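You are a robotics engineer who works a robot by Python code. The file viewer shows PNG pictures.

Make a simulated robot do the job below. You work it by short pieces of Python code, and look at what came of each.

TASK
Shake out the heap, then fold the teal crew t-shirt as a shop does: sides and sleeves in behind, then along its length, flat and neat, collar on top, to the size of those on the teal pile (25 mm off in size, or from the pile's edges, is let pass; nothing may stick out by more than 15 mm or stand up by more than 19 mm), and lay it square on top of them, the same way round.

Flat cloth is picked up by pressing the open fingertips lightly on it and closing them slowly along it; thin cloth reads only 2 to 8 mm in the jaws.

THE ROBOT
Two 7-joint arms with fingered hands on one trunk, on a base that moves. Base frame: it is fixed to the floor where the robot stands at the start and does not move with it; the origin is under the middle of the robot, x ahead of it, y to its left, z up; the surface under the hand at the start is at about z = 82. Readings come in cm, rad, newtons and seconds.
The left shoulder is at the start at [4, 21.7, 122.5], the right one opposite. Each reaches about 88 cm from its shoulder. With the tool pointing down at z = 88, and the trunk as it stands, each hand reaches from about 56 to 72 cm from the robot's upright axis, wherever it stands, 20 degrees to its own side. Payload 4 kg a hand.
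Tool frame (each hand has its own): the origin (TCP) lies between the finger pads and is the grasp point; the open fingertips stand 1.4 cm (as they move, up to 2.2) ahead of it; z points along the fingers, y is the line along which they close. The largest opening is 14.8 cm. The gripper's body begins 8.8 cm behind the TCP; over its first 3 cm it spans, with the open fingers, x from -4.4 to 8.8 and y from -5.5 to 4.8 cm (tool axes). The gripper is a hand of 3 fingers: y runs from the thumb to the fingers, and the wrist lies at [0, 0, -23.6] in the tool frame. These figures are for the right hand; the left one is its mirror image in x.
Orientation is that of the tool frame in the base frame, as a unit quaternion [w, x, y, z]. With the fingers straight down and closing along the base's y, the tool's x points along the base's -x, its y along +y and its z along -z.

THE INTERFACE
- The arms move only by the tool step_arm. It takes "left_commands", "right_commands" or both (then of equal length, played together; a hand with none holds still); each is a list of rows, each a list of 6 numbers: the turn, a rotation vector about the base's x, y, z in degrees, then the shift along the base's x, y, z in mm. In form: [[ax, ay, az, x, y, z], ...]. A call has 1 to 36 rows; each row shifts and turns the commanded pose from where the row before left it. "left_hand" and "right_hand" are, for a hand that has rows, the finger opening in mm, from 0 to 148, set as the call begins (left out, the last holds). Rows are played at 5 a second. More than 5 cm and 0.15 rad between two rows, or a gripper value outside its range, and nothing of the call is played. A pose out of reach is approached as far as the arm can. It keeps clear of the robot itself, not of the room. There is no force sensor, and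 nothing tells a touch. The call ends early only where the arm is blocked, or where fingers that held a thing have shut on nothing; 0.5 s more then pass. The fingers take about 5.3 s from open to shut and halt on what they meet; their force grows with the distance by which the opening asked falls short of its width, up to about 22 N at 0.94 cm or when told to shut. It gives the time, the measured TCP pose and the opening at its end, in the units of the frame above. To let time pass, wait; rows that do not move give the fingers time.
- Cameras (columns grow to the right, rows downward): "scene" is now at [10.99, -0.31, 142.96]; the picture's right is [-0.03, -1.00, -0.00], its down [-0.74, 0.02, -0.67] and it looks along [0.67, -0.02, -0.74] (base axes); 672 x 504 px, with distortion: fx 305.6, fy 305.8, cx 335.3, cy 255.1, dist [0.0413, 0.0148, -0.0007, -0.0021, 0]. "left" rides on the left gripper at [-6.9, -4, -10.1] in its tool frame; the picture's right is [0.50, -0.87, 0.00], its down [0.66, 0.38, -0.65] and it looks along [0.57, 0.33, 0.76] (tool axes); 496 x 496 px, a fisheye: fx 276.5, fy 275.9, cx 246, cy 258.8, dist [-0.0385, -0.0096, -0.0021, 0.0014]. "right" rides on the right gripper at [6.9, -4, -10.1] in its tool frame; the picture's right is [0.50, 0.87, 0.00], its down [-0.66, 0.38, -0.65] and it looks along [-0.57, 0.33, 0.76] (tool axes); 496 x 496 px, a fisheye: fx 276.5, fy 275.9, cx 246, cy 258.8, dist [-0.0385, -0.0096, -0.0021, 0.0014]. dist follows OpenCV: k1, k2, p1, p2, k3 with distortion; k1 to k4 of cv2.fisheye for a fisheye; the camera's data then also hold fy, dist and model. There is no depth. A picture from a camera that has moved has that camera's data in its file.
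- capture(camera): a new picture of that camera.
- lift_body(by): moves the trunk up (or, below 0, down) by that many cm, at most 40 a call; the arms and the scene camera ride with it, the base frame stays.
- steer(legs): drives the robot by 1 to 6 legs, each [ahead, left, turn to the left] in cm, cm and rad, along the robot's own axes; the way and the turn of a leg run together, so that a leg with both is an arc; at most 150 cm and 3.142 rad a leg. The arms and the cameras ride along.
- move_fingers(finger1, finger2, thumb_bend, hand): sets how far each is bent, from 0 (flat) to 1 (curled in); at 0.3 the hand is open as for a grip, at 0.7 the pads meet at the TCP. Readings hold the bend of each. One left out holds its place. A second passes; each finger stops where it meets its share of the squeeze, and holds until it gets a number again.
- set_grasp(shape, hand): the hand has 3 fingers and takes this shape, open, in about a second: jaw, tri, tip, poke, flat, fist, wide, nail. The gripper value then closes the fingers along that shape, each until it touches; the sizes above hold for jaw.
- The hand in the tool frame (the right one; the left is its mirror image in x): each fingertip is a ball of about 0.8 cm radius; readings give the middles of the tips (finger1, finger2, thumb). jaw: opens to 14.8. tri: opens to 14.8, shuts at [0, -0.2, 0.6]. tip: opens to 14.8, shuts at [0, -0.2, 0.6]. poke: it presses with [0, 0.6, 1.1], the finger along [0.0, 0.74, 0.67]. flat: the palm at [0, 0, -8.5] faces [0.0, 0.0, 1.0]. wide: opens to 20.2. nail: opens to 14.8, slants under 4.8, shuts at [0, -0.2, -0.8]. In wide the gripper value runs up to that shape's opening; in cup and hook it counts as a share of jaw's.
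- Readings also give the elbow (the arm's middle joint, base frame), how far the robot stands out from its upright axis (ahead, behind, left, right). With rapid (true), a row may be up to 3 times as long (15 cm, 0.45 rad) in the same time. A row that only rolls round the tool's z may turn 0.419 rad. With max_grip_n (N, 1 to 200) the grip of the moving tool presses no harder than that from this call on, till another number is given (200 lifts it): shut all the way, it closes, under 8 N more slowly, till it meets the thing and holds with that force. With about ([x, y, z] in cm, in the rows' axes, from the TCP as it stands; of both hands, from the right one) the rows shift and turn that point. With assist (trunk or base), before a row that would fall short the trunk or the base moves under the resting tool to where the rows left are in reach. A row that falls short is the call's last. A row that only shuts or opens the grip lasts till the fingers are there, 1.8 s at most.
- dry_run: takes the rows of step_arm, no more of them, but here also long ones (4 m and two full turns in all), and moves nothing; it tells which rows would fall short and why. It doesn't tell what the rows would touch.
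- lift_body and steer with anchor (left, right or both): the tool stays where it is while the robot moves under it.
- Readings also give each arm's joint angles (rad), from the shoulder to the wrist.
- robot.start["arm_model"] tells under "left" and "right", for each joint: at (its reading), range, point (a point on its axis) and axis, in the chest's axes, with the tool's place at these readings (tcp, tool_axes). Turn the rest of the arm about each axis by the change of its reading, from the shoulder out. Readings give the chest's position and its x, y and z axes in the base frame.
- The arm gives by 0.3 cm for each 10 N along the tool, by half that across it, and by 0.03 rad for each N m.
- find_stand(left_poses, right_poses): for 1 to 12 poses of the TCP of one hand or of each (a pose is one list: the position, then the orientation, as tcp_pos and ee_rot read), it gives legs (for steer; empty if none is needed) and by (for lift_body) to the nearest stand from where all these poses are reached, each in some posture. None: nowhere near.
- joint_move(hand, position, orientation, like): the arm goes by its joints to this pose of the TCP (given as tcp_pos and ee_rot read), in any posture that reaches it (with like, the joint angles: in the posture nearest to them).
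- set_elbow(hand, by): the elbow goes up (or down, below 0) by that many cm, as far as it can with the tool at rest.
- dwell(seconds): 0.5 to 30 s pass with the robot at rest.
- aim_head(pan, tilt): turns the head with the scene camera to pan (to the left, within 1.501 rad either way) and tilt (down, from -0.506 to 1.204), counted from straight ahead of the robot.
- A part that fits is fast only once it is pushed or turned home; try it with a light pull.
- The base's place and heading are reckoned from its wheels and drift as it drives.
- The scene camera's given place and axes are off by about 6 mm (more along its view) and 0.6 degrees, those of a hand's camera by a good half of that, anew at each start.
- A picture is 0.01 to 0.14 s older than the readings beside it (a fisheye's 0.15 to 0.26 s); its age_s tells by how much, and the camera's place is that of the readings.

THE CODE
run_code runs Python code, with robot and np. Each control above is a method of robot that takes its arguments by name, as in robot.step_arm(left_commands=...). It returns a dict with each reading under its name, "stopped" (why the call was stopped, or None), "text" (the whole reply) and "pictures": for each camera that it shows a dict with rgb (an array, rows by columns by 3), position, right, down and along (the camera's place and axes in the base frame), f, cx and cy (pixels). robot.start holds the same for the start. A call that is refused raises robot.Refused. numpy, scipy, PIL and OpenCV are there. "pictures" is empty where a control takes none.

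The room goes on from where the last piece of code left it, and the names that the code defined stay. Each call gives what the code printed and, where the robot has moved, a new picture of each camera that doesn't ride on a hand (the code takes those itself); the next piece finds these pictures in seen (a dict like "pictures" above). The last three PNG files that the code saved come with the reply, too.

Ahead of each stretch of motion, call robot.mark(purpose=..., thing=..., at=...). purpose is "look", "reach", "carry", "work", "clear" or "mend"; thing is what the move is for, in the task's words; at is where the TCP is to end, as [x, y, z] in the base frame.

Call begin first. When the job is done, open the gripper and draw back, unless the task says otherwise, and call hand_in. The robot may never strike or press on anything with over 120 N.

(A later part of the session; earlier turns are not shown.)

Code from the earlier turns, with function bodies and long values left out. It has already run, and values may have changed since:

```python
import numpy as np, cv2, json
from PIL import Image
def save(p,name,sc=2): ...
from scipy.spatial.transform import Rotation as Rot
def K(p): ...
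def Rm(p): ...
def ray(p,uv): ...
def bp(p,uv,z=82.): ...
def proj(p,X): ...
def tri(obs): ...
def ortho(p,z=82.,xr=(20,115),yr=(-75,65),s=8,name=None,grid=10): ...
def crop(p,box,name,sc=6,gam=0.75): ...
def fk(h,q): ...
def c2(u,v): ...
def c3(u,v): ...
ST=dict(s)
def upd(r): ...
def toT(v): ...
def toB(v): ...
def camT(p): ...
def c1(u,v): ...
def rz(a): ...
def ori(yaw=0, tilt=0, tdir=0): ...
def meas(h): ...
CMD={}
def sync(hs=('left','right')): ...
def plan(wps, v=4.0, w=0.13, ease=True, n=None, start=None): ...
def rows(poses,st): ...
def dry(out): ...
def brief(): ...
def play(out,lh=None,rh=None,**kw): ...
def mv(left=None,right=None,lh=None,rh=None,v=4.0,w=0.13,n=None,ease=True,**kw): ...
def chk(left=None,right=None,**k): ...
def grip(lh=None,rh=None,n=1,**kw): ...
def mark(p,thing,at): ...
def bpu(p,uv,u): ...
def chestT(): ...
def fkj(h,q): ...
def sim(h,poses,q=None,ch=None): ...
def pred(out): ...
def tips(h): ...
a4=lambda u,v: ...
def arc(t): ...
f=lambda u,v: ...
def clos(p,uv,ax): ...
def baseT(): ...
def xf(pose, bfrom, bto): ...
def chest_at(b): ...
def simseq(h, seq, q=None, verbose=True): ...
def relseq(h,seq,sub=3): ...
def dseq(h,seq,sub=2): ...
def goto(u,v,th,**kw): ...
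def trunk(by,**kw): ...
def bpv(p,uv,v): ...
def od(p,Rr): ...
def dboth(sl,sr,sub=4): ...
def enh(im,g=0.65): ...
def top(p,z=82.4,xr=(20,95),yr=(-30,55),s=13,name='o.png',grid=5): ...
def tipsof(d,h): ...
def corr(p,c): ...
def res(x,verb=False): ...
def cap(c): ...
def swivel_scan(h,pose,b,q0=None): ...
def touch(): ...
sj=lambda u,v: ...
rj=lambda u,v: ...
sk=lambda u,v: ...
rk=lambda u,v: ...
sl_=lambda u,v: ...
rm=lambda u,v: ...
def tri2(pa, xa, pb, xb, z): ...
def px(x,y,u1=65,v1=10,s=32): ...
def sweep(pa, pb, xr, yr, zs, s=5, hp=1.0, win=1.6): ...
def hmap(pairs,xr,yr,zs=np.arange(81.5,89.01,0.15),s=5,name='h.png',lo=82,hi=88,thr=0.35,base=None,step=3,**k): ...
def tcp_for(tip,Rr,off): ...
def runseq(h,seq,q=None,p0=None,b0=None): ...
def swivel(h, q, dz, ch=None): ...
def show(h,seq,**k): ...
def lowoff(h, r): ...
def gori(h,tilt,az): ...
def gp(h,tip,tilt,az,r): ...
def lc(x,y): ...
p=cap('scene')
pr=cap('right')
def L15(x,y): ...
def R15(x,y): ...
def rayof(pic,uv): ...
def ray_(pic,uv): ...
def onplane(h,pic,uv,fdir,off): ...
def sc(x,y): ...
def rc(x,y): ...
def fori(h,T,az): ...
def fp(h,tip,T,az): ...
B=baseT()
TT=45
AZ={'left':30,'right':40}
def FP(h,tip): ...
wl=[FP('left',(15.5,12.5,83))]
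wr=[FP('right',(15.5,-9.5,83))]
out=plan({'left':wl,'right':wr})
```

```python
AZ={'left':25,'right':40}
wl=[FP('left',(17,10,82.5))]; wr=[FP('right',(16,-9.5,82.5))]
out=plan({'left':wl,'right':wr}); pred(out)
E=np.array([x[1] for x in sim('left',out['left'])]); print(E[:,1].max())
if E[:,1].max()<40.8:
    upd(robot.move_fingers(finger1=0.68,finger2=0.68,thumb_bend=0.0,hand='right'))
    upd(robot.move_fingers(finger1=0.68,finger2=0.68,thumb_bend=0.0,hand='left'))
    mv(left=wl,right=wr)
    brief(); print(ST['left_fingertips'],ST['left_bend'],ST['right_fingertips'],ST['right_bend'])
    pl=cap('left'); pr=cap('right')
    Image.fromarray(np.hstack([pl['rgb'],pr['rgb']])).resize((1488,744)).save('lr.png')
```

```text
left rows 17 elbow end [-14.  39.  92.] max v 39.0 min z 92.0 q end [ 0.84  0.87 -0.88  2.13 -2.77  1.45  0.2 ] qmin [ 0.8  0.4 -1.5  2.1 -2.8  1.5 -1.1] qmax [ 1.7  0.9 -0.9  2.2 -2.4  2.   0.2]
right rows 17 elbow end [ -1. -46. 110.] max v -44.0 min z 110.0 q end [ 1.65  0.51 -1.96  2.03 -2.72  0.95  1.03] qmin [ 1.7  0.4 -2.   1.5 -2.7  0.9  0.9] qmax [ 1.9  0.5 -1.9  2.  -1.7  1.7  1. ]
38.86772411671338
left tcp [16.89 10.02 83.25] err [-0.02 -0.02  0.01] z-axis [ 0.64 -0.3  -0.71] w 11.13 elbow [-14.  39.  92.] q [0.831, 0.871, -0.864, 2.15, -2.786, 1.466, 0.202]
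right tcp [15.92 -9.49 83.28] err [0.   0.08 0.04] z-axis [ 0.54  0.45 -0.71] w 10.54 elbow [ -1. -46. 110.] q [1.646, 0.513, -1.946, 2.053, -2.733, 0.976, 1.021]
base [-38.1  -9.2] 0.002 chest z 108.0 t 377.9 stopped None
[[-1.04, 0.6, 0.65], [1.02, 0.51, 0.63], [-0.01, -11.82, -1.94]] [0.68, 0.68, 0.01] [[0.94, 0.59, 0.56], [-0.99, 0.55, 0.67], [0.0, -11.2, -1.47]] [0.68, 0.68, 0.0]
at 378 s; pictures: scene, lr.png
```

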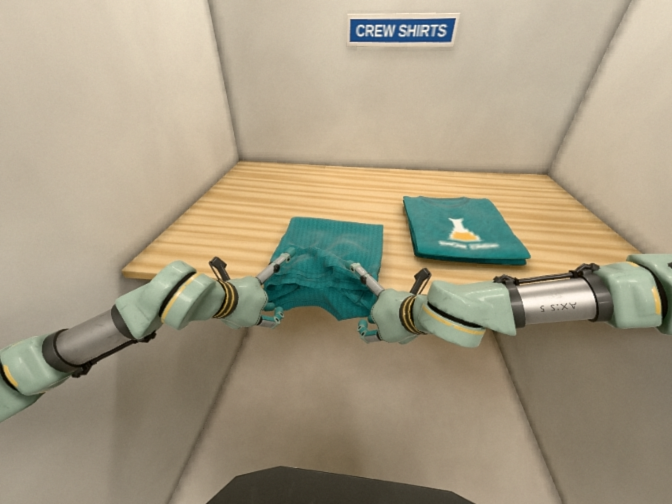

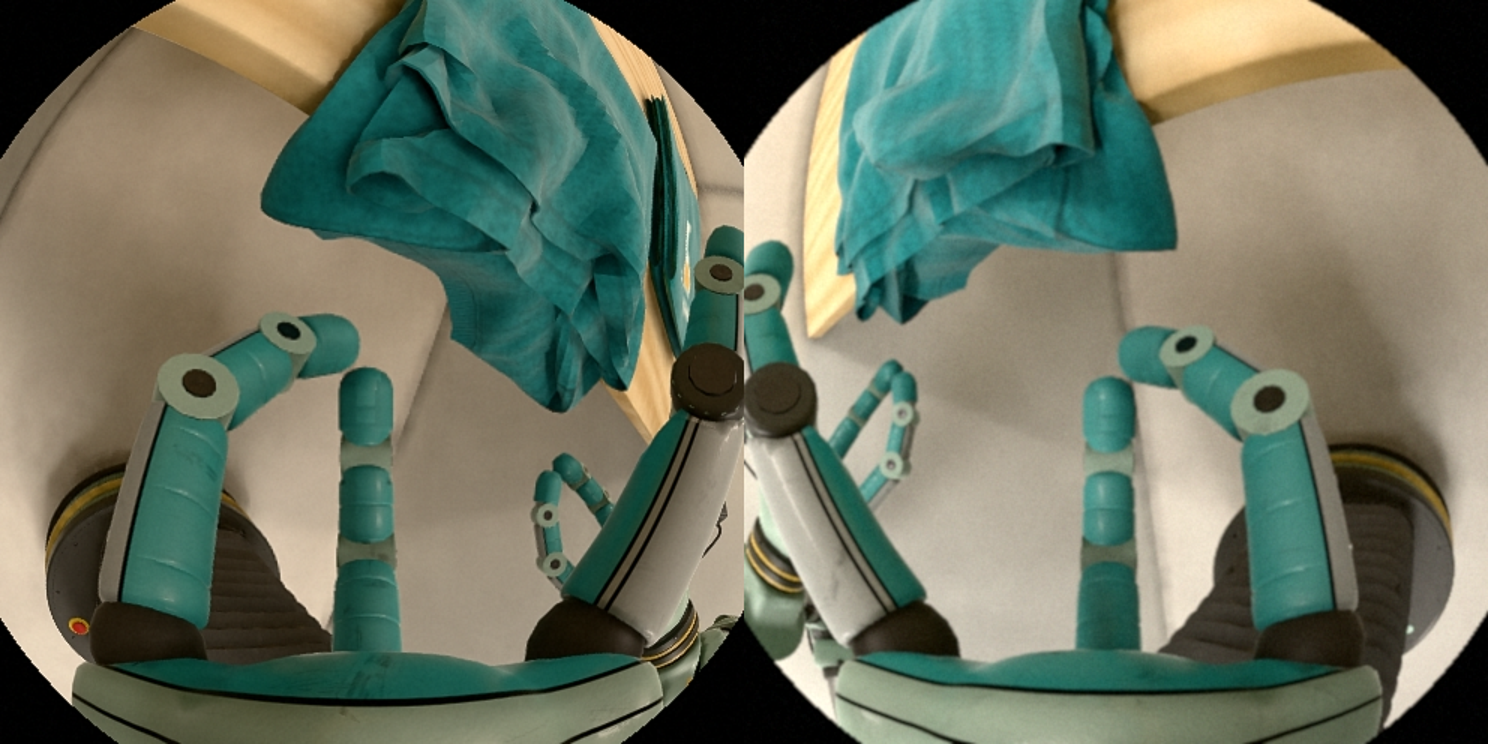

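```python
p=cap('scene'); pl=cap('left'); pr=cap('right'); print(tips('left').round(1),tips('right').round(1))
pts=[('L shoulder',(262,205),(906,323)),('R shoulder',(558,413),(1176,249)),('L hem back',(349,187),(864,320)),('R hem front',(622,391),(1053,143)),('R collar',(451,338),(1000,248)),('L collar',(320,238),(966,284))]
for nm,a,b in pts:
    X,e=tri([(pl,L15(*a)),(pr,R15(*b))]); print(nm,X.round(1),e)
crop(pl,(150,0,460,300),'c.png',3.6,0.75); crop(pr,(30,0,340,300),'c2.png',3.6,0.85)
for uv in [(200,8),(270,52),(325,85)]: print('L top edge',bp(pl,L15(*uv),82.25).round(1))
for uv in [(135,27),(220,73),(305,112)]: print('L low edge',bp(pl,L15(*uv),80.5).round(1))
for uv in [(1145,97),(1260,62),(1365,42)]: print('R top edge',bp(pr,R15(*uv),82.25).round(1))
for uv in [(1155,122),(1280,88),(1400,69)]: print('R low edge',bp(pr,R15(*uv),80.5).round(1))
```

```text
[[17.4 11.  82.4]
 [16.5  9.1 82.4]
 [23.2  7.1 93. ]] [[ 16.5 -10.2  82.5]
 [ 15.4  -8.7  82.4]
 [ 21.2  -5.1  92.2]]
L shoulder [21.1 13.8 79.5] [0.01, 0.01]
R shoulder [ 20.1 -10.6  80.2] [0.03, 0.03]
L hem back [21.6 12.9 83.4] [0.14, 0.14]
R hem front [ 22.8 -10.1  85.1] [0.33, 0.33]
R collar [22.1  0.9 78.4] [1.28, 1.28]
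L collar [22.8  9.4 75.8] [0.27, 0.27]
L top edge [[25.2 20.  82.2]]
L top edge [[24.8 17.  82.2]]
L top edge [[24.9 14.8 82.2]]
L low edge [[24.7 21.9 80.5]]
L low edge [[24.4 17.9 80.5]]
L low edge [[24.7 14.4 80.5]]
R top edge [[ 25.3 -11.7  82.2]]
R top edge [[ 25.1 -15.9  82.2]]
R top edge [[ 25.2 -19.5  82.2]]
R low edge [[ 25.2 -11.   80.5]]
R low edge [[ 25.  -16.   80.5]]
R low edge [[ 25.1 -20.6  80.5]]
at 378 s; pictures: c.png, c2.png
```

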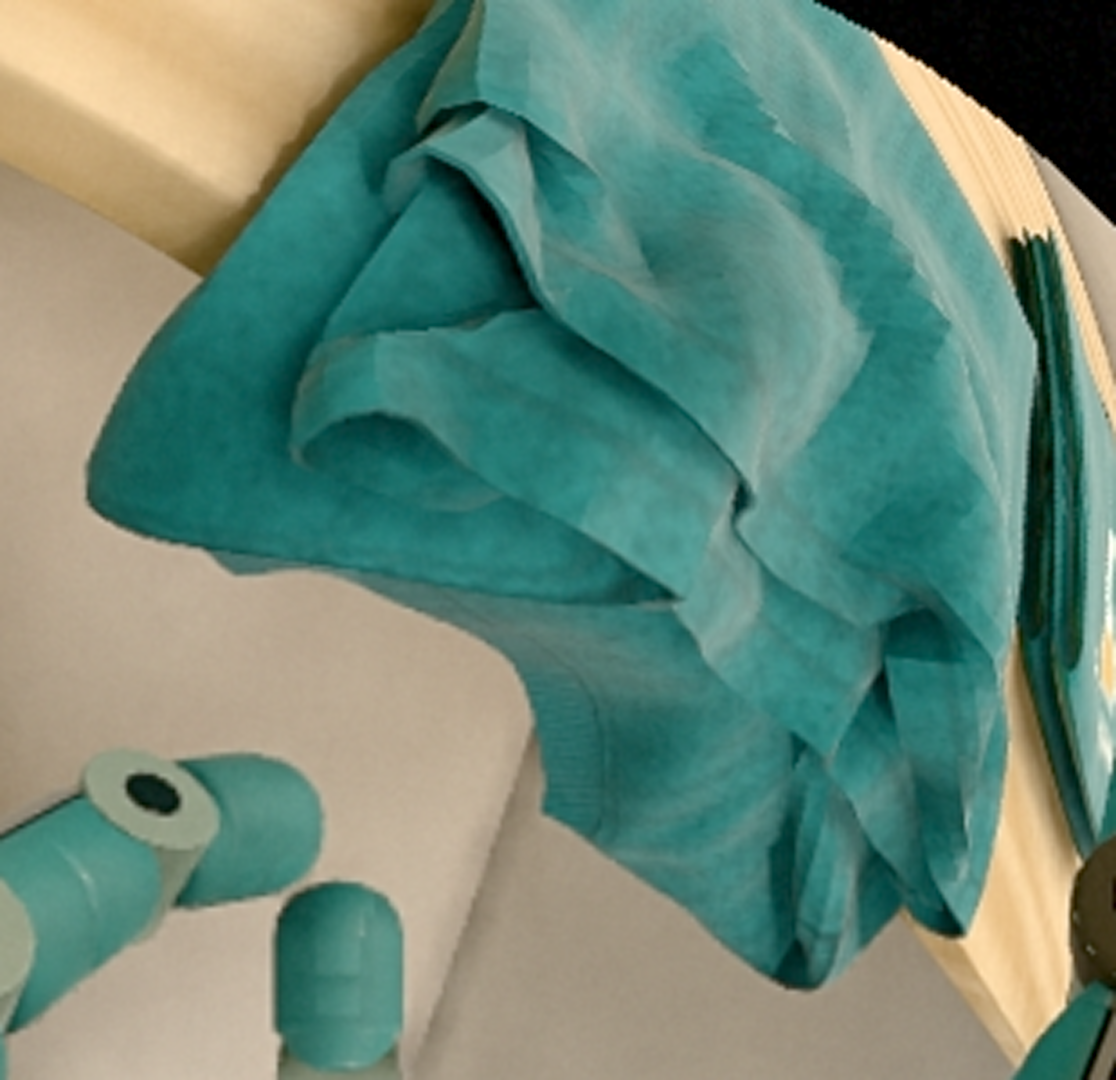

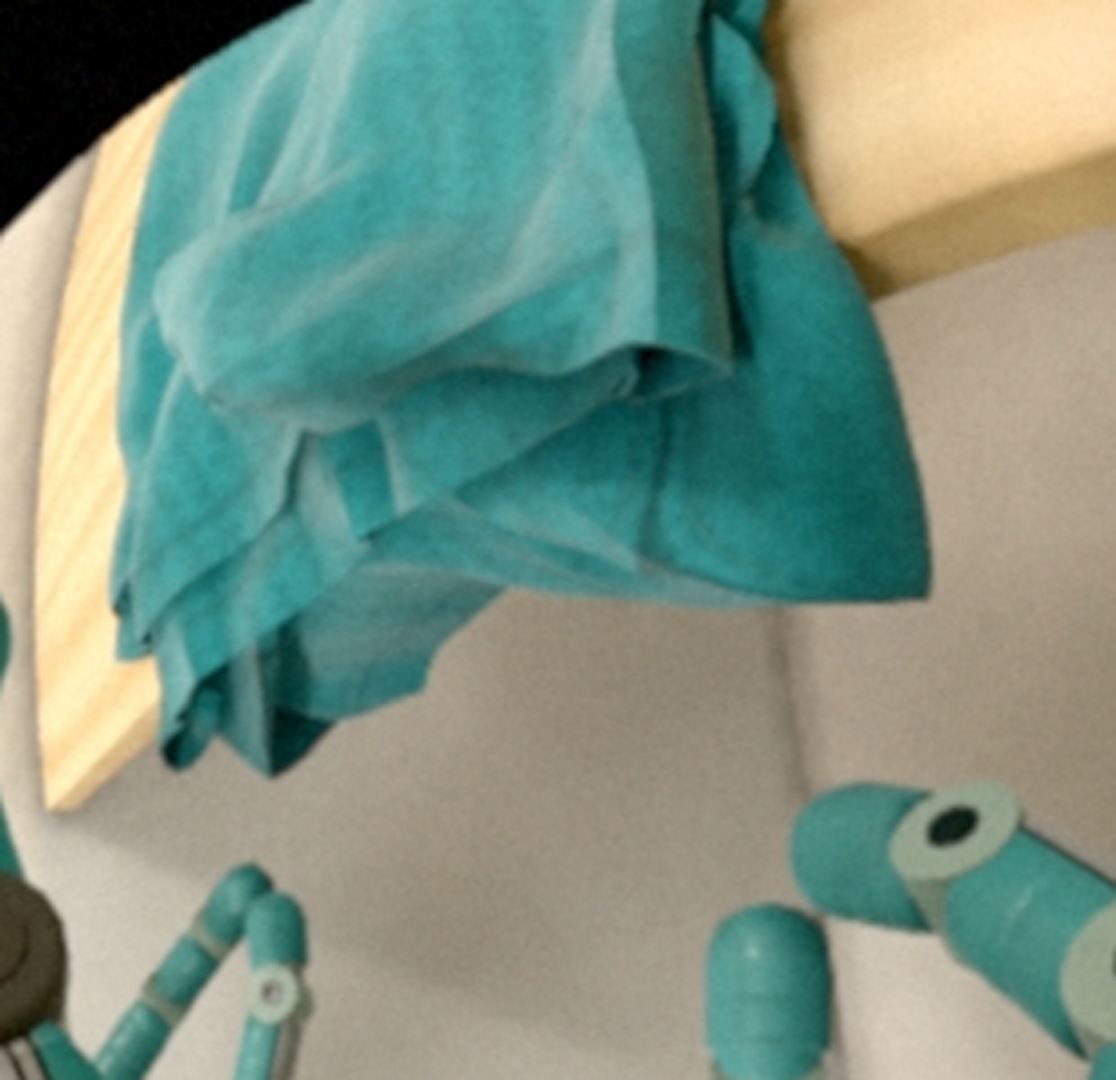

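```python
FORK=np.array([0,0.55,0.62])
wl=[fp('left',(20,12.6,75.2),51,33),fp('left',(23.2,12.8,75.4),52,35),fp('left',(23.2,12.2,78.5),50,33),fp('left',(23.2,11.4,82.4),47,30)]
wr=[fp('right',(20,-9.5,76.6),45,40),fp('right',(23.4,-9.3,77),45,40),fp('right',(23.4,-8.6,79.5),45,40),fp('right',(23.4,-7.9,82.4),45,40)]
B=baseT(); B2=B.copy(); B2[3]-=7
for h,w_ in (('left',wl),('right',wr)):
    show(h,[(xf(CMD[h],B,B2),B2)]+[(x,B2) for x in w_])
```

```text
l [17. 10. 76.] [-38.  -9.   0.] e [-14.  39.  85.] maxv 38.8 q [ 0.83  0.86 -0.87  2.13 -2.78  1.46  0.19] q2min 0.86 q4 2.13 2.13 q5 -2.78 err 0.0
l [20. 13. 76.] [-38.  -9.   0.] e [-16.  40.  85.] maxv 40.3 q [ 0.75  0.92 -0.78  1.96 -2.49  1.12 -0.04] q2min 0.87 q4 1.96 2.11 q5 -2.76 err 0.0
l [23. 13. 76.] [-38.  -9.   0.] e [-15.  39.  85.] maxv 40.2 q [ 0.81  0.87 -0.79  1.82 -2.38  1.07 -0.17] q2min 0.87 q4 1.82 1.95 q5 -2.48 err 0.0
l [23. 12. 79.] [-38.  -9.   0.] e [-13.  39.  87.] maxv 39.1 q [ 0.9   0.86 -0.81  1.86 -2.44  1.21 -0.11] q2min 0.86 q4 1.82 1.86 q5 -2.44 err 0.0
l [23. 11. 83.] [-38.  -9.   0.] e [-11.  38.  90.] maxv 38.8 q [ 1.04  0.84 -0.86  1.89 -2.5   1.4  -0.05] q2min 0.84 q4 1.86 1.89 q5 -2.5 err 0.0
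r [ 16. -10.  76.] [-38.  -9.   0.] e [ -1. -46. 102.] maxv -46.2 q [ 1.64  0.51 -1.95  2.03 -2.72  0.95  1.01] q2min 0.51 q4 2.03 2.03 q5 -2.72 err 0.0
r [ 20. -10.  77.] [-38.  -9.   0.] e [ -1. -45. 104.] maxv -45.3 q [ 1.68  0.49 -1.95  1.88 -2.55  0.83  0.92] q2min 0.49 q4 1.88 2.02 q5 -2.7 err 0.0
r [23. -9. 78.] [-38.  -9.   0.] e [ -0. -44. 104.] maxv -44.0 q [ 1.69  0.45 -1.97  1.74 -2.4   0.73  0.82] q2min 0.45 q4 1.74 1.87 q5 -2.53 err 0.0
r [23. -9. 80.] [-38.  -9.   0.] e [ -0. -44. 106.] maxv -43.5 q [ 1.74  0.43 -1.96  1.74 -2.34  0.75  0.8 ] q2min 0.43 q4 1.74 1.74 q5 -2.39 err 0.0
r [23. -8. 83.] [-38.  -9.   0.] e [ -0. -43. 108.] maxv -43.0 q [ 1.8   0.42 -1.95  1.74 -2.26  0.77  0.76] q2min 0.42 q4 1.74 1.74 q5 -2.33 err 0.0
at 378 s; pictures: none, as the robot has not moved
```

```python
mark('reach','shoulders of the folded teal t-shirt',(23.2,11.4,83))
trunk(-7)
mv(left=wl[:2],right=wr[:2],v=1.5,w=0.06)
brief(); print(tips('left').round(1),tips('right').round(1))
pl=cap('left'); pr=cap('right'); p=cap('scene')
Image.fromarray(np.hstack([pl['rgb'],pr['rgb']])).resize((1488,744)).save('lr.png')
crop(p,(230,220,430,350),'c.png',6,0.65)
```

```text
left tcp [23.04 12.91 76.13] err [-0.04  0.02 -0.09] z-axis [ 0.65 -0.45 -0.62] w 11.16 elbow [-15.  39.  85.] q [0.796, 0.876, -0.768, 1.847, -2.395, 1.087, -0.162]
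right tcp [23.37 -9.35 77.73] err [ 0.01 -0.02 -0.1 ] z-axis [ 0.54  0.45 -0.71] w 10.54 elbow [ -0. -44. 104.] q [1.7, 0.45, -1.967, 1.763, -2.423, 0.75, 0.843]
base [-38.1  -9.2] 0.002 chest z 100.92 t 381.7 stopped None
[[23.7 13.7 75.3]
 [22.6 12.  75.3]
 [27.8  9.6 86.5]] [[ 24.  -10.1  76.9]
 [ 22.8  -8.5  76.9]
 [ 28.6  -4.9  86.7]]
at 383 s; pictures: scene, lr.png, c.png
```

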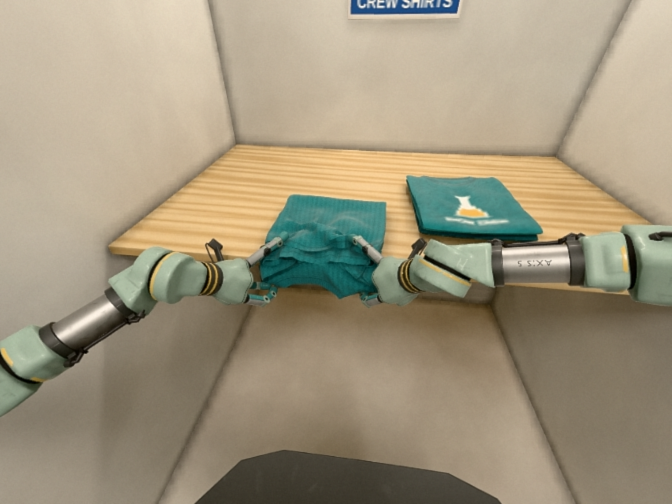

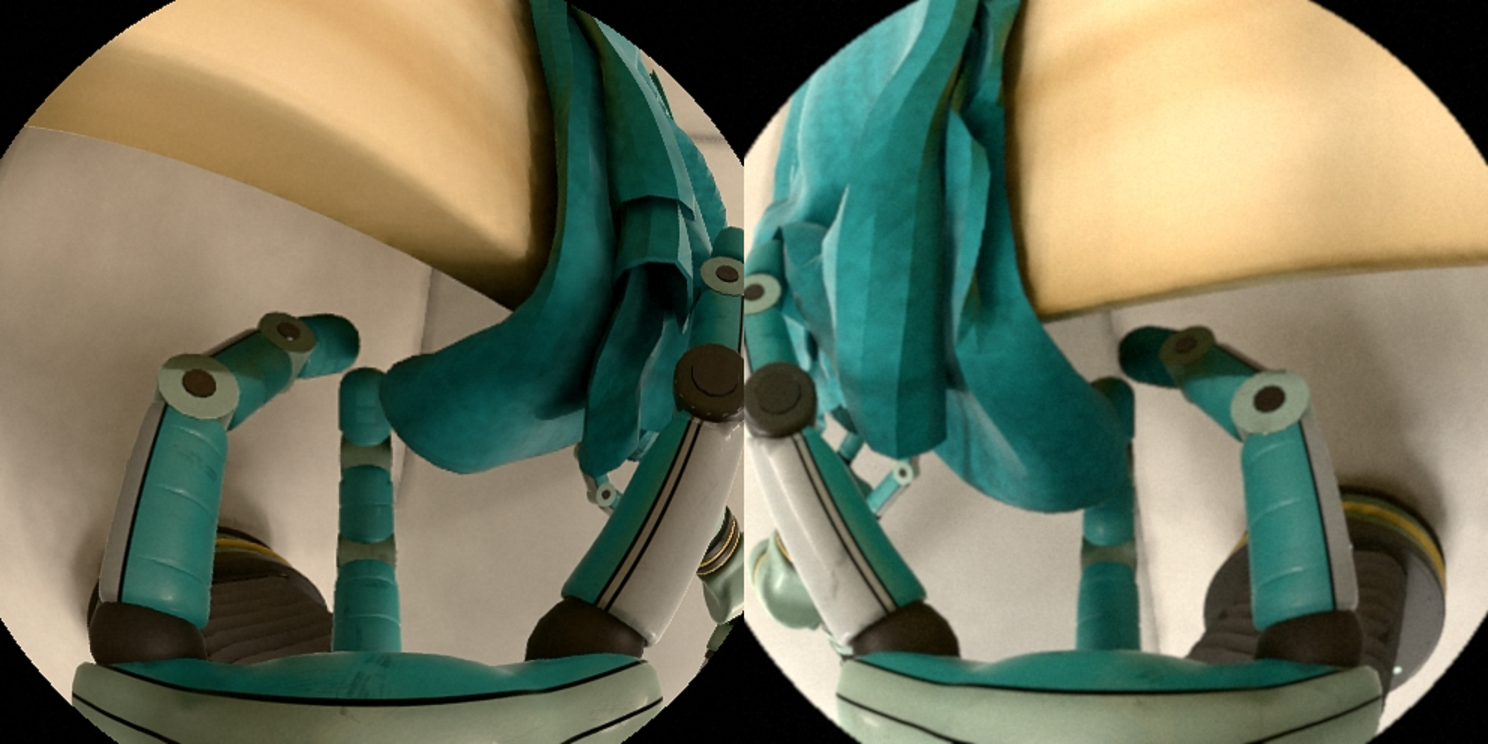

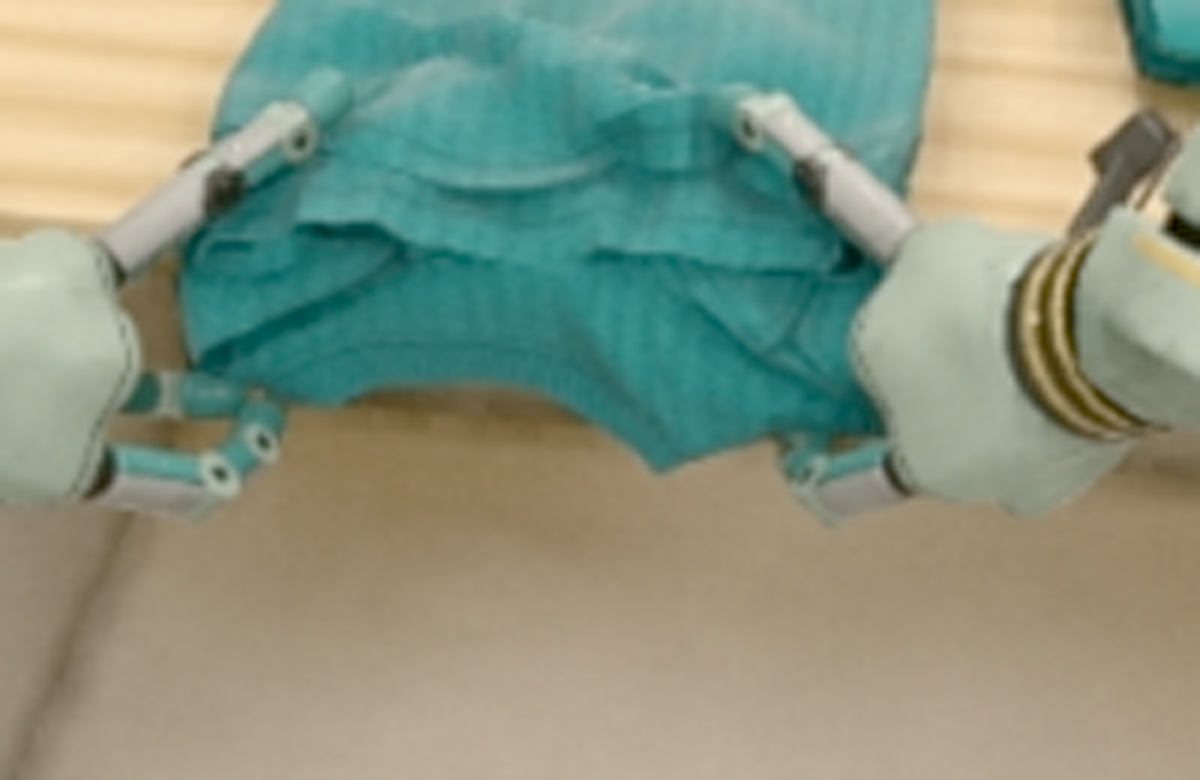

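```python
mv(left=wl[2:],right=wr[2:],v=1.0,w=0.05)
touch(); print(tips('left').round(1),tips('right').round(1))
pl=cap('left'); pr=cap('right'); p=cap('scene')
Image.fromarray(np.hstack([pl['rgb'],pr['rgb']])).resize((1488,744)).save('lr.png')
crop(p,(230,200,430,330),'c.png',6,0.65)
```

```text
left cmd z 83.23 err [-0.02  0.04 -0.11] tips [[-1.04, 0.6, 0.65], [1.02, 0.51, 0.63], [0.01, -11.8, -1.83]] 11.13
right cmd z 83.23 err [ 0.04 -0.   -0.08] tips [[0.94, 0.59, 0.56], [-0.99, 0.55, 0.67], [0.0, -11.2, -1.47]] 10.54
[[23.7 12.3 82.2]
 [22.7 10.5 82.3]
 [29.   8.1 93. ]] [[24.  -8.7 82.3]
 [22.8 -7.1 82.3]
 [28.7 -3.5 92.1]]
at 387 s; pictures: scene, lr.png, c.png
```

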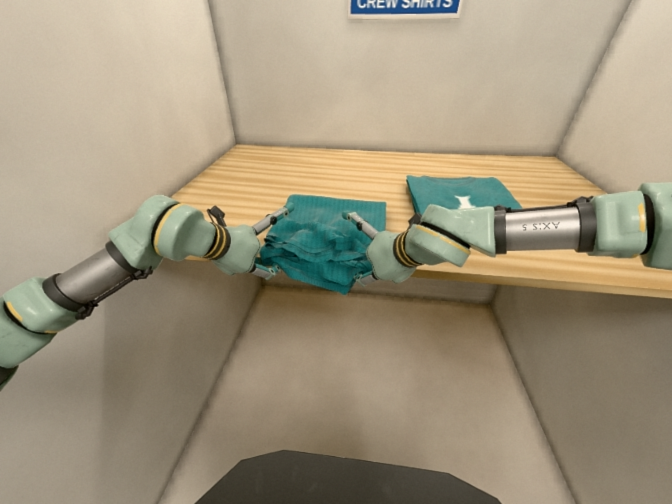

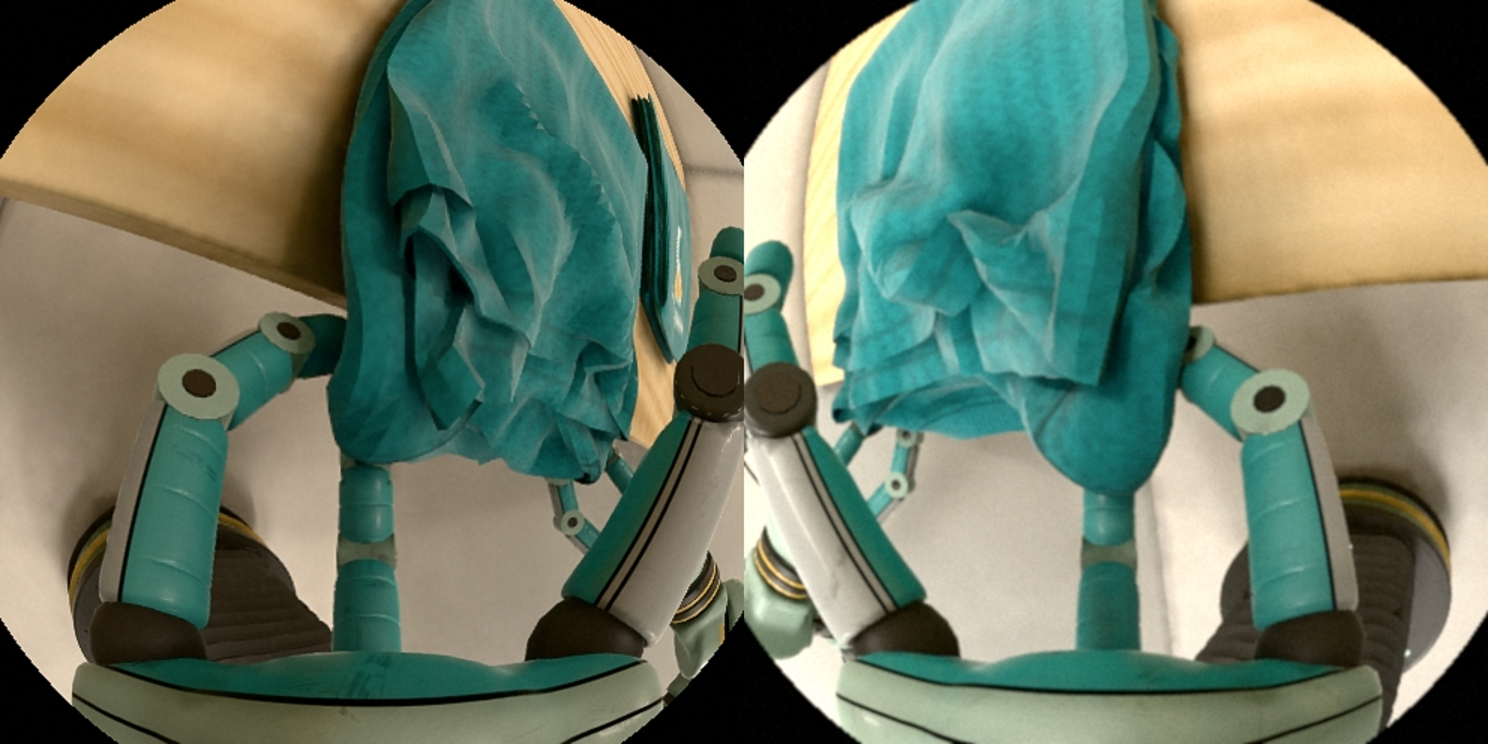

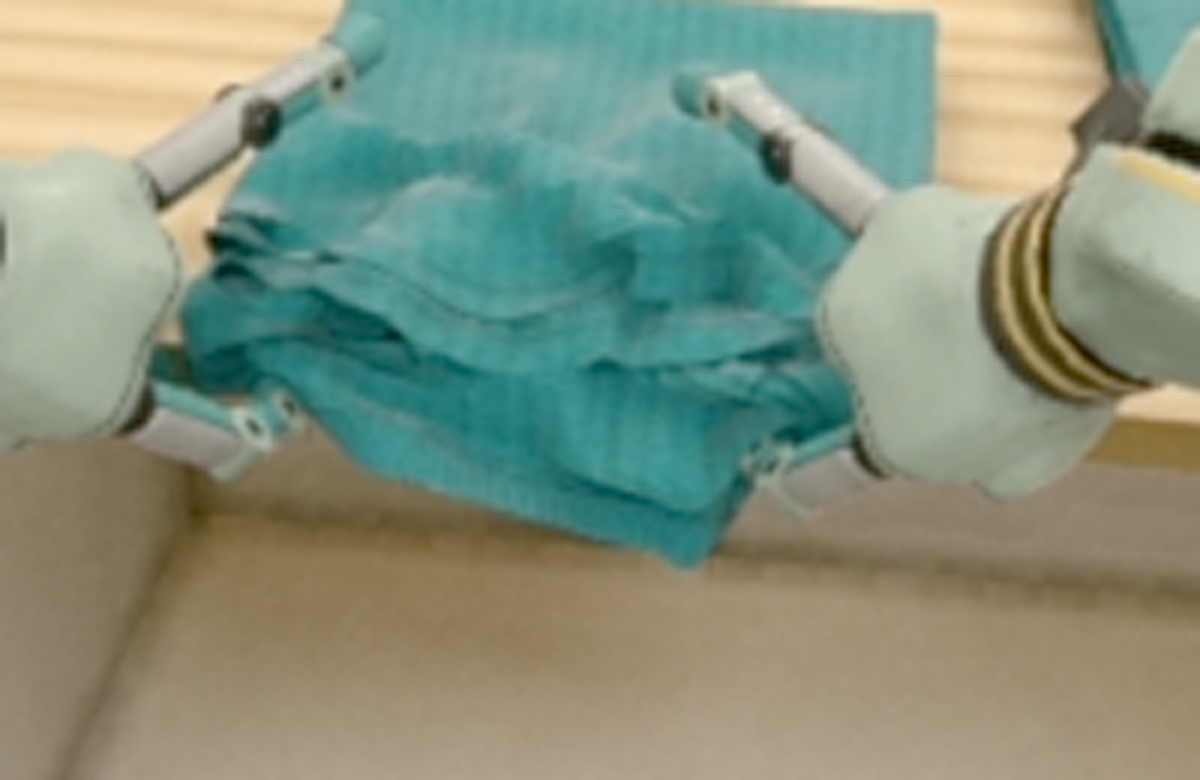

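```python
def ann(h,pic,name,box):
    P,Rr=meas(h); pts=np.array([P+Rr@np.array([0,-r,0.6]) for r in np.arange(0.8,6.9,1.0)]+list(tips(h)[:2]))
    uv=proj(pic,pts); g=((pic['rgb']/255.)**0.7*255).astype(np.uint8)
    im=cv2.resize(g[box[1]:box[3],box[0]:box[2]],None,fx=4.5,fy=4.5,interpolation=cv2.INTER_CUBIC)
    for i,(x,y) in enumerate(uv):
        cv2.circle(im,(int((x-box[0]+.5)*4.5),int((y-box[1]+.5)*4.5)),6,(255,0,0) if i<7 else (255,255,0),-1)
    Image.fromarray(im).save(name); return pts
print(ann('left',pl,'c.png',(190,80,440,340)).round(1)); print(ann('right',pr,'c2.png',(60,80,310,340)).round(1))
```

```text
[[24.  11.  83.3]
 [24.6 10.6 84. ]
 [25.2 10.3 84.7]
 [25.7 10.  85.5]
 [26.3  9.6 86.2]
 [26.9  9.3 86.9]
 [27.5  8.9 87.7]
 [23.7 12.3 82.2]
 [22.7 10.5 82.3]]
[[24.2 -7.3 83.3]
 [24.7 -6.8 84. ]
 [25.2 -6.4 84.7]
 [25.8 -5.9 85.4]
 [26.3 -5.5 86.1]
 [26.9 -5.  86.8]
 [27.4 -4.6 87.5]
 [24.  -8.7 82.3]
 [22.8 -7.1 82.3]]
at 387 s; pictures: c.png, c2.png
```

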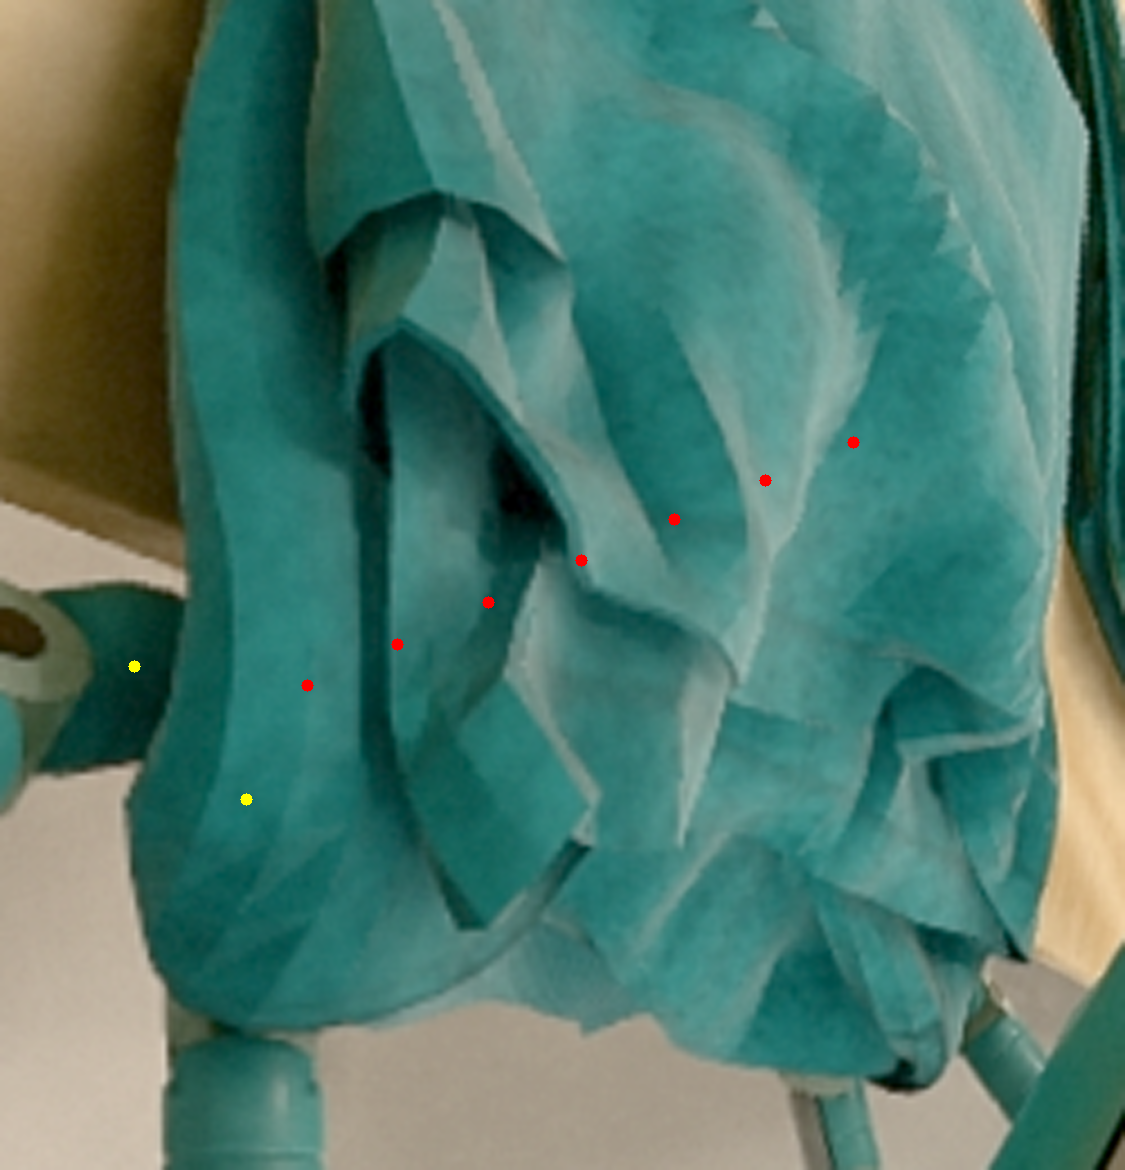

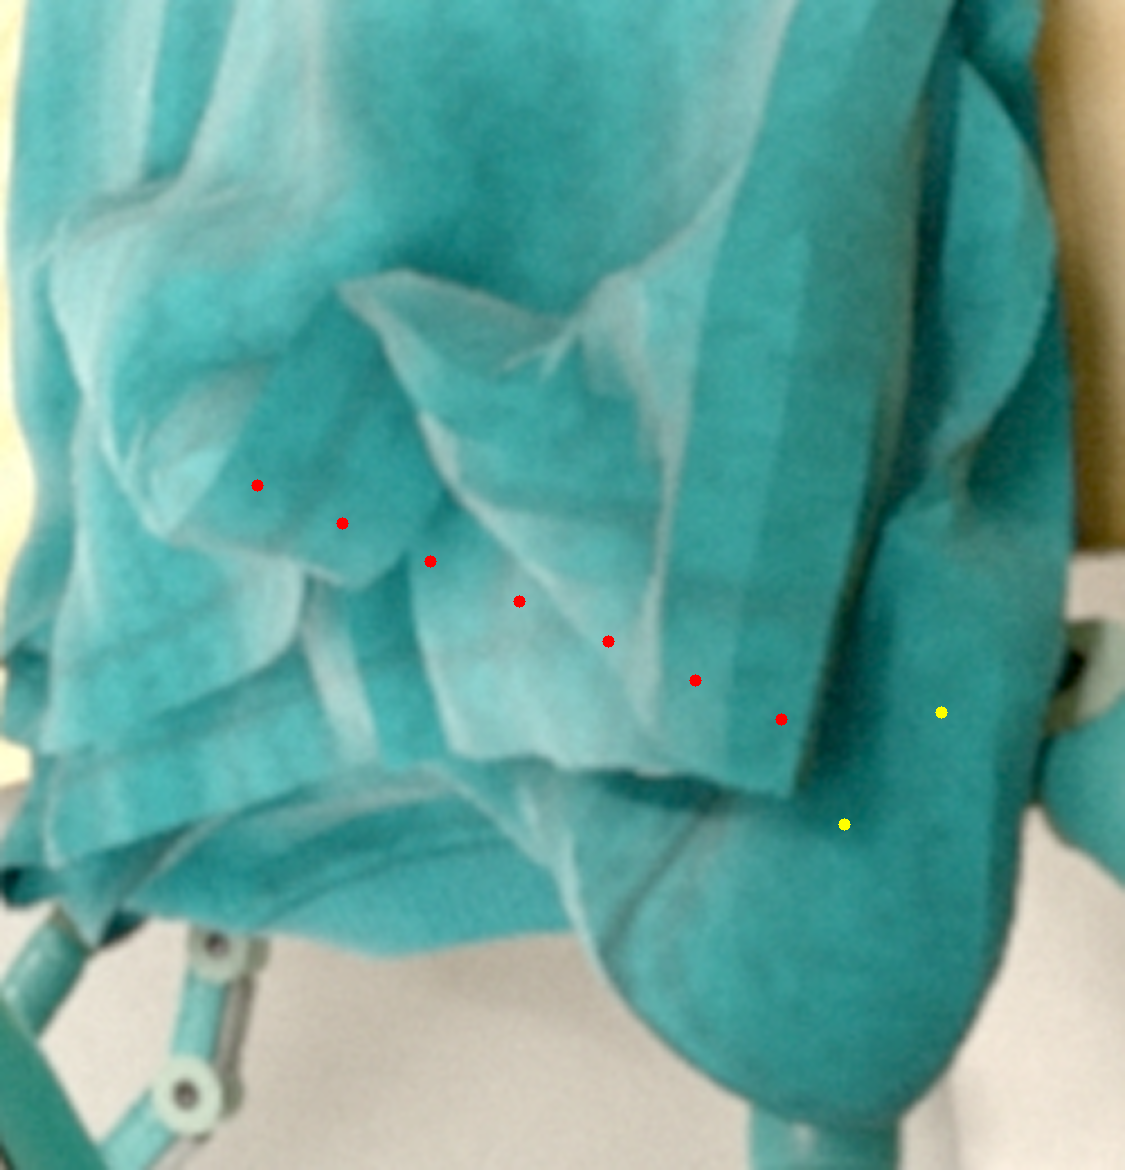

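```python
mark('reach','shoulders and hem of the folded teal t-shirt (pinch)',(23.2,11.4,83))
r=upd(robot.move_fingers(finger1=0.71,finger2=0.71,thumb_bend=0.76,hand='left')); print(r['text'][:300]); print(ST['left_bend'])
r=upd(robot.move_fingers(finger1=0.71,finger2=0.71,thumb_bend=0.76,hand='right')); print(ST['left_bend'],ST['right_bend'])
touch(); brief()
pl=cap('left'); pr=cap('right'); p=cap('scene')
Image.fromarray(np.hstack([pl['rgb'],pr['rgb']])).resize((1488,744)).save('lr.png')
crop(p,(230,200,430,330),'c.png',6,0.65)
```

```text
time_s: 388.6
left_tcp_pos: [24.14, 9.2, 83.16]
left_ee_rot: [0.181, -0.42, 0.816, -0.354]
left_grip_width: 1.44
left_shape: fingers
left_bend: [0.7, 0.7, 0.64]
left_fingertips: [[-0.62, 0.46, 0.67], [0.7, 0.42, 0.62], [-0.02, -2.57, 0.91]]
left_joint angles: [1.038, 0.843, -0.841, 1.908, -2.501, 1.
[0.7, 0.7, 0.64]
[0.69, 0.68, 0.68] [0.7, 0.7, 0.64]
left cmd z 83.23 err [ 0.02 -0.03  0.13] tips [[-0.64, 0.99, 0.65], [0.72, 0.92, 0.72], [0.05, -1.34, 0.79]] 0.88
right cmd z 83.23 err [ 0.02 -0.03 -0.09] tips [[0.62, 0.39, 0.59], [-0.59, 0.46, 0.61], [0.02, -2.23, 0.74]] 1.19
left tcp [23.15 11.41 83.36] err [ 0.02 -0.03  0.13] z-axis [ 0.63 -0.37 -0.68] w 0.88 elbow [-11.  38.  90.] q [1.04, 0.843, -0.84, 1.909, -2.501, 1.414, -0.047]
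right tcp [23.38 -7.97 83.14] err [ 0.02 -0.03 -0.09] z-axis [ 0.54  0.45 -0.71] w 1.19 elbow [ -0. -43. 108.] q [1.819, 0.421, -1.962, 1.766, -2.274, 0.777, 0.792]
base [-38.1  -9.2] 0.002 chest z 100.9 t 390.4 stopped None
at 392 s; pictures: scene, lr.png, c.png
```

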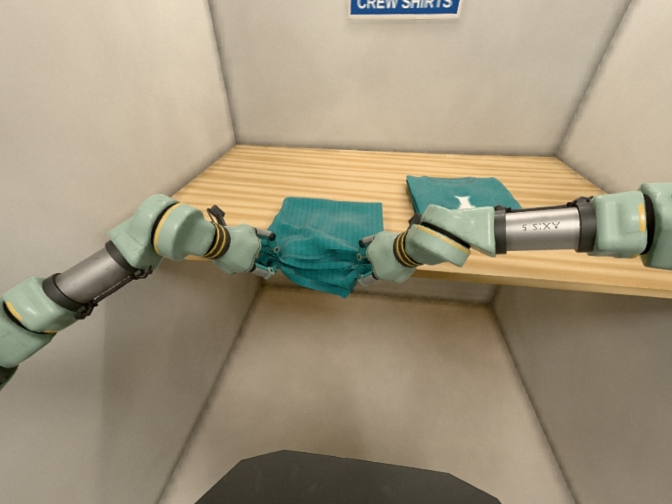

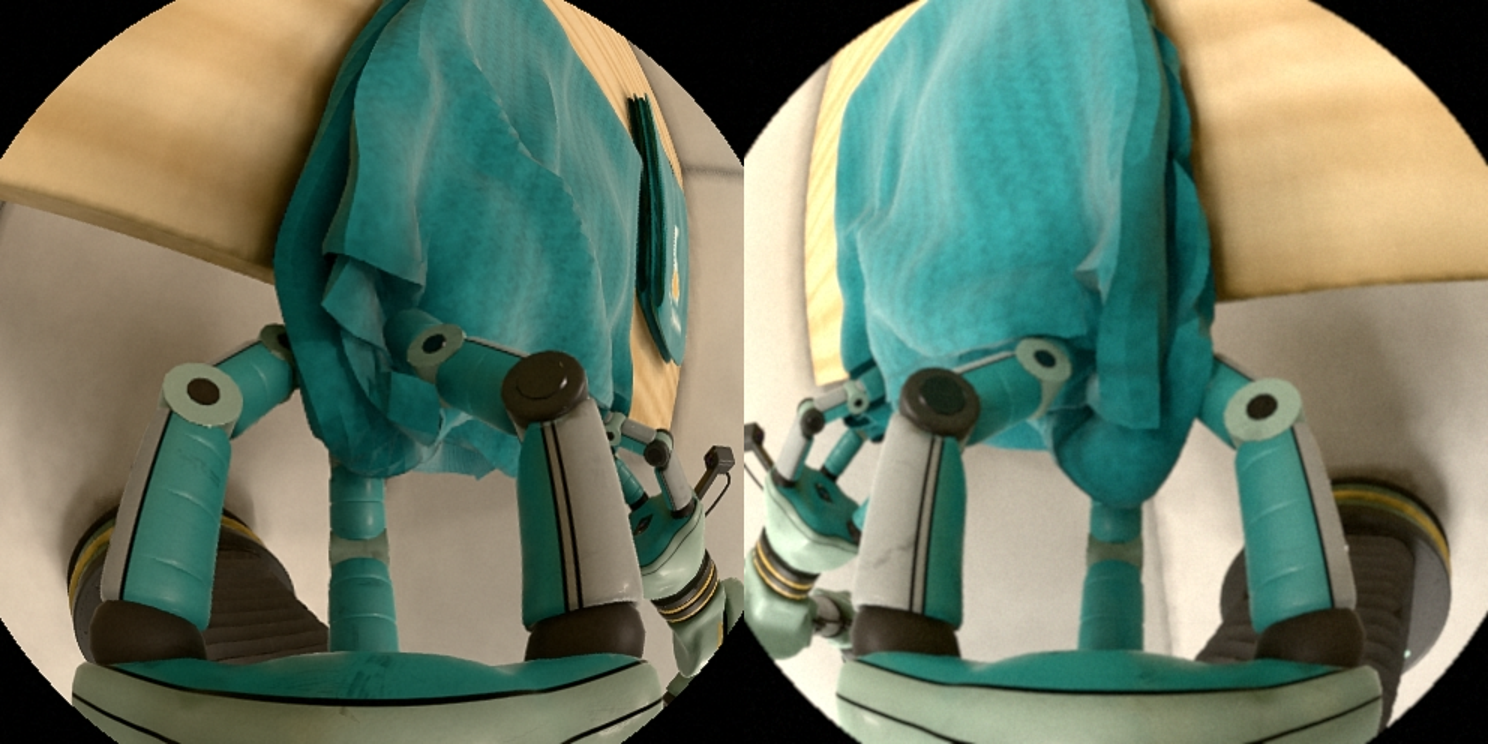

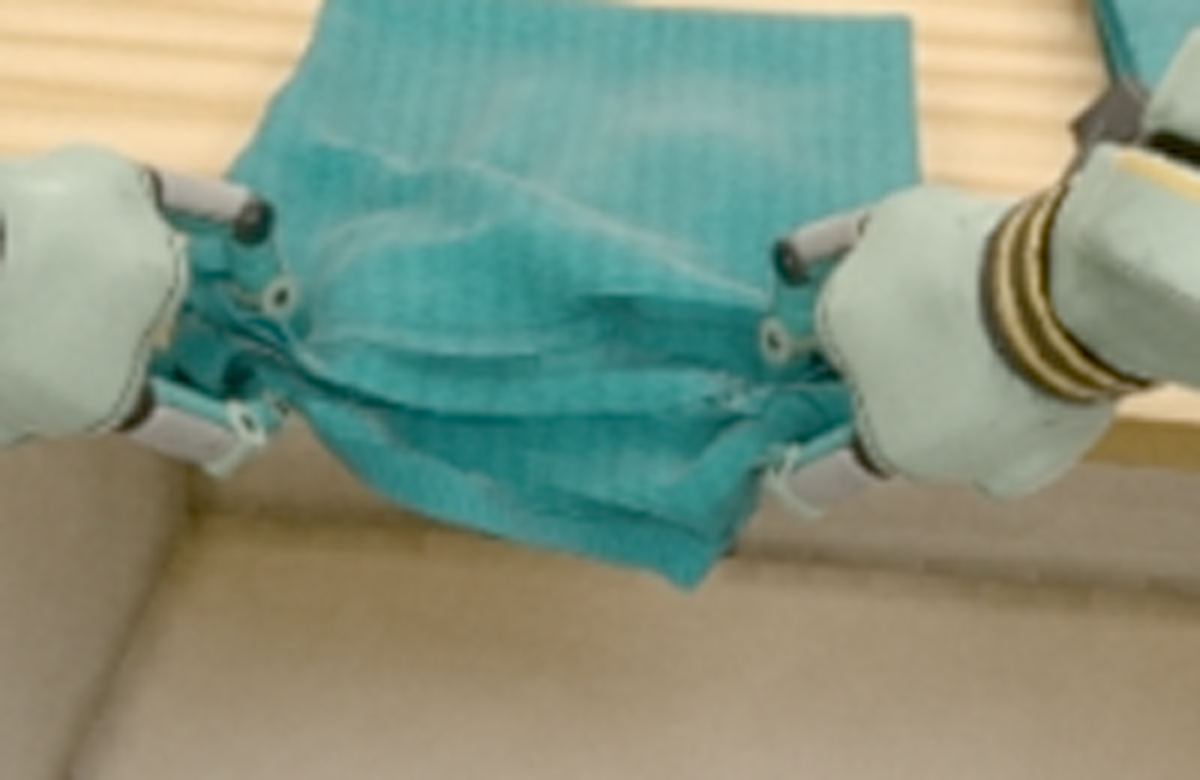

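```python
G0={h:CMD[h][1].copy() for h in CMD}
def hang(h,fwd=0):
    Rg=G0[h]; n=-Rg[:,1]; c=np.array([1.,0,0]); c=c-n*(c@n); c/=np.linalg.norm(c); b=np.cross(n,c)
    A=np.c_[n,c,b]; n2=np.array([1.,0,0]); c2=np.array([0,0,-1.]); Bm=np.c_[n2,c2,np.cross(n2,c2)]
    return Rot.from_rotvec([0,-np.radians(fwd),0]).as_matrix()@Bm@A.T@Rg
for h in G0: print(h,hang(h).round(2)[:,2],hang(h,20).round(2)[:,2])
B=baseT(); B1=B.copy(); B1[3]=119; B2=np.array([1,-34,0,119.])
def PV(h,vc): return vc+(9.7 if h=='left' else -9.7)
for h in ['left','right']:
    seq=[(xf(CMD[h],B,B1),B1),(((24,PV(h,0),114),hang(h,20)),B1),(((5,PV(h,-9),120),hang(h,10)),B1),(((44,PV(h,-34),120),hang(h,10)),B2),
         (((40,PV(h,-34),114),hang(h,5)),B2),(((54,PV(h,-34),104),hang(h,0)),B2),(((66,PV(h,-34),88),hang(h,0)),B2),(((68,PV(h,-34),88),hang(h,-10)),B2)]
    show(h,seq)
```

```text
left [ 0.   -0.62 -0.78] [ 0.27 -0.62 -0.74]
right [ 0.    0.76 -0.64] [ 0.22  0.76 -0.61]
l [ 23.  11. 101.] [-38.  -9.   0.] e [-11.  38. 107.] maxv 38.1 q [ 1.04  0.83 -0.84  1.89 -2.5   1.41 -0.05] q2min 0.83 q4 1.89 1.89 q5 -2.5 err 0.0
l [ 24.  10. 114.] [-38.  -9.   0.] e [ -4.  33. 116.] maxv 37.7 q [ 1.42  0.66 -0.81  1.32 -2.08  1.88 -0.08] q2min 0.66 q4 1.32 1.85 q5 -2.44 err 0.0
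l [  5.   1. 120.] [-38.  -9.   0.] e [ -4.  33. 118.] maxv 34.6 q [ 1.44  0.65 -0.65  1.98 -2.02  2.08  0.62] q2min 0.65 q4 1.41 1.98 q5 -2.08 err 0.0
l [ 44. -24. 120.] [  1. -34.   0.] e [ 35.   8. 118.] maxv 30.7 q [ 1.44  0.65 -0.65  1.99 -2.02  2.08  0.63] q2min 0.65 q4 1.98 1.99 q5 -2.02 err 0.0
l [ 40. -24. 114.] [  1. -34.   0.] e [ 34.   9. 113.] maxv 9.4 q [ 1.27  0.68 -0.6   2.17 -2.    2.05  0.75] q2min 0.65 q4 2.01 2.17 q5 -2.02 err 0.0
l [ 54. -24. 104.] [  1. -34.   0.] e [ 35.   6. 109.] maxv 9.3 q [ 1.2   0.59 -0.82  1.61 -2.08  1.92  0.31] q2min 0.59 q4 1.61 2.13 q5 -2.08 err 0.0
l [ 66. -24.  88.] [  1. -34.   0.] e [ 39.  -4. 107.] maxv 5.7 q [ 1.19  0.29 -0.93  0.71 -2.08  1.7  -0.27] q2min 0.29 q4 0.71 1.55 q5 -2.1 err 0.0
l [ 68. -24.  88.] [  1. -34.   0.] e [ 40. -19. 112.] maxv -3.2 q [ 1.38 -0.09 -1.74 -0.31 -1.36  2.04 -0.86] q2min -0.45 q4 -1.26 0.66 q5 -2.07 err 13.78
r [ 23.  -8. 101.] [-38.  -9.   0.] e [ -0. -43. 126.] maxv -42.9 q [ 1.81  0.42 -1.96  1.74 -2.25  0.76  0.77] q2min 0.42 q4 1.74 1.74 q5 -2.25 err 0.0
r [ 24. -10. 114.] [-38.  -9.   0.] e [ -2. -46. 125.] maxv -43.5 q [ 1.76  0.53 -1.61  1.37 -1.21  0.99  0.26] q2min 0.43 q4 1.37 1.71 q5 -2.09 err 0.0
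r [  5. -19. 120.] [-38.  -9.   0.] e [-13. -59. 129.] maxv -48.1 q [ 2.    0.97 -1.6   2.   -1.16  1.1   0.61] q2min 0.57 q4 1.45 2.0 q5 -1.22 err 0.0
r [ 44. -44. 120.] [  1. -34.   0.] e [ 26. -84. 129.] maxv -61.6 q [ 2.    0.97 -1.6   2.01 -1.16  1.1   0.6 ] q2min 0.97 q4 2.01 2.01 q5 -1.16 err 0.0
r [ 40. -44. 114.] [  1. -34.   0.] e [ 25. -86. 126.] maxv -84.2 q [ 1.92  1.04 -1.65  2.18 -1.19  0.98  0.71] q2min 0.98 q4 2.03 2.18 q5 -1.19 err 0.0
r [ 54. -44. 104.] [  1. -34.   0.] e [ 33. -79. 121.] maxv -79.5 q [ 1.65  0.79 -1.69  1.6  -1.1   1.1   0.23] q2min 0.79 q4 1.6 2.14 q5 -1.19 err 0.0
r [ 66. -44.  88.] [  1. -34.   0.] e [ 39. -65. 111.] maxv -64.8 q [ 1.34  0.34 -1.67  0.56 -1.03  1.45 -0.49] q2min 0.34 q4 0.56 1.54 q5 -1.09 err 0.0
r [ 68. -44.  88.] [  1. -34.   0.] e [ 38. -44. 110.] maxv -43.9 q [ 1.33 -0.25 -1.81 -0.78 -1.19  2.4  -1.19] q2min -0.25 q4 -0.78 1.55 q5 -1.19 err 18.93
at 392 s; pictures: none, as the robot has not moved
```

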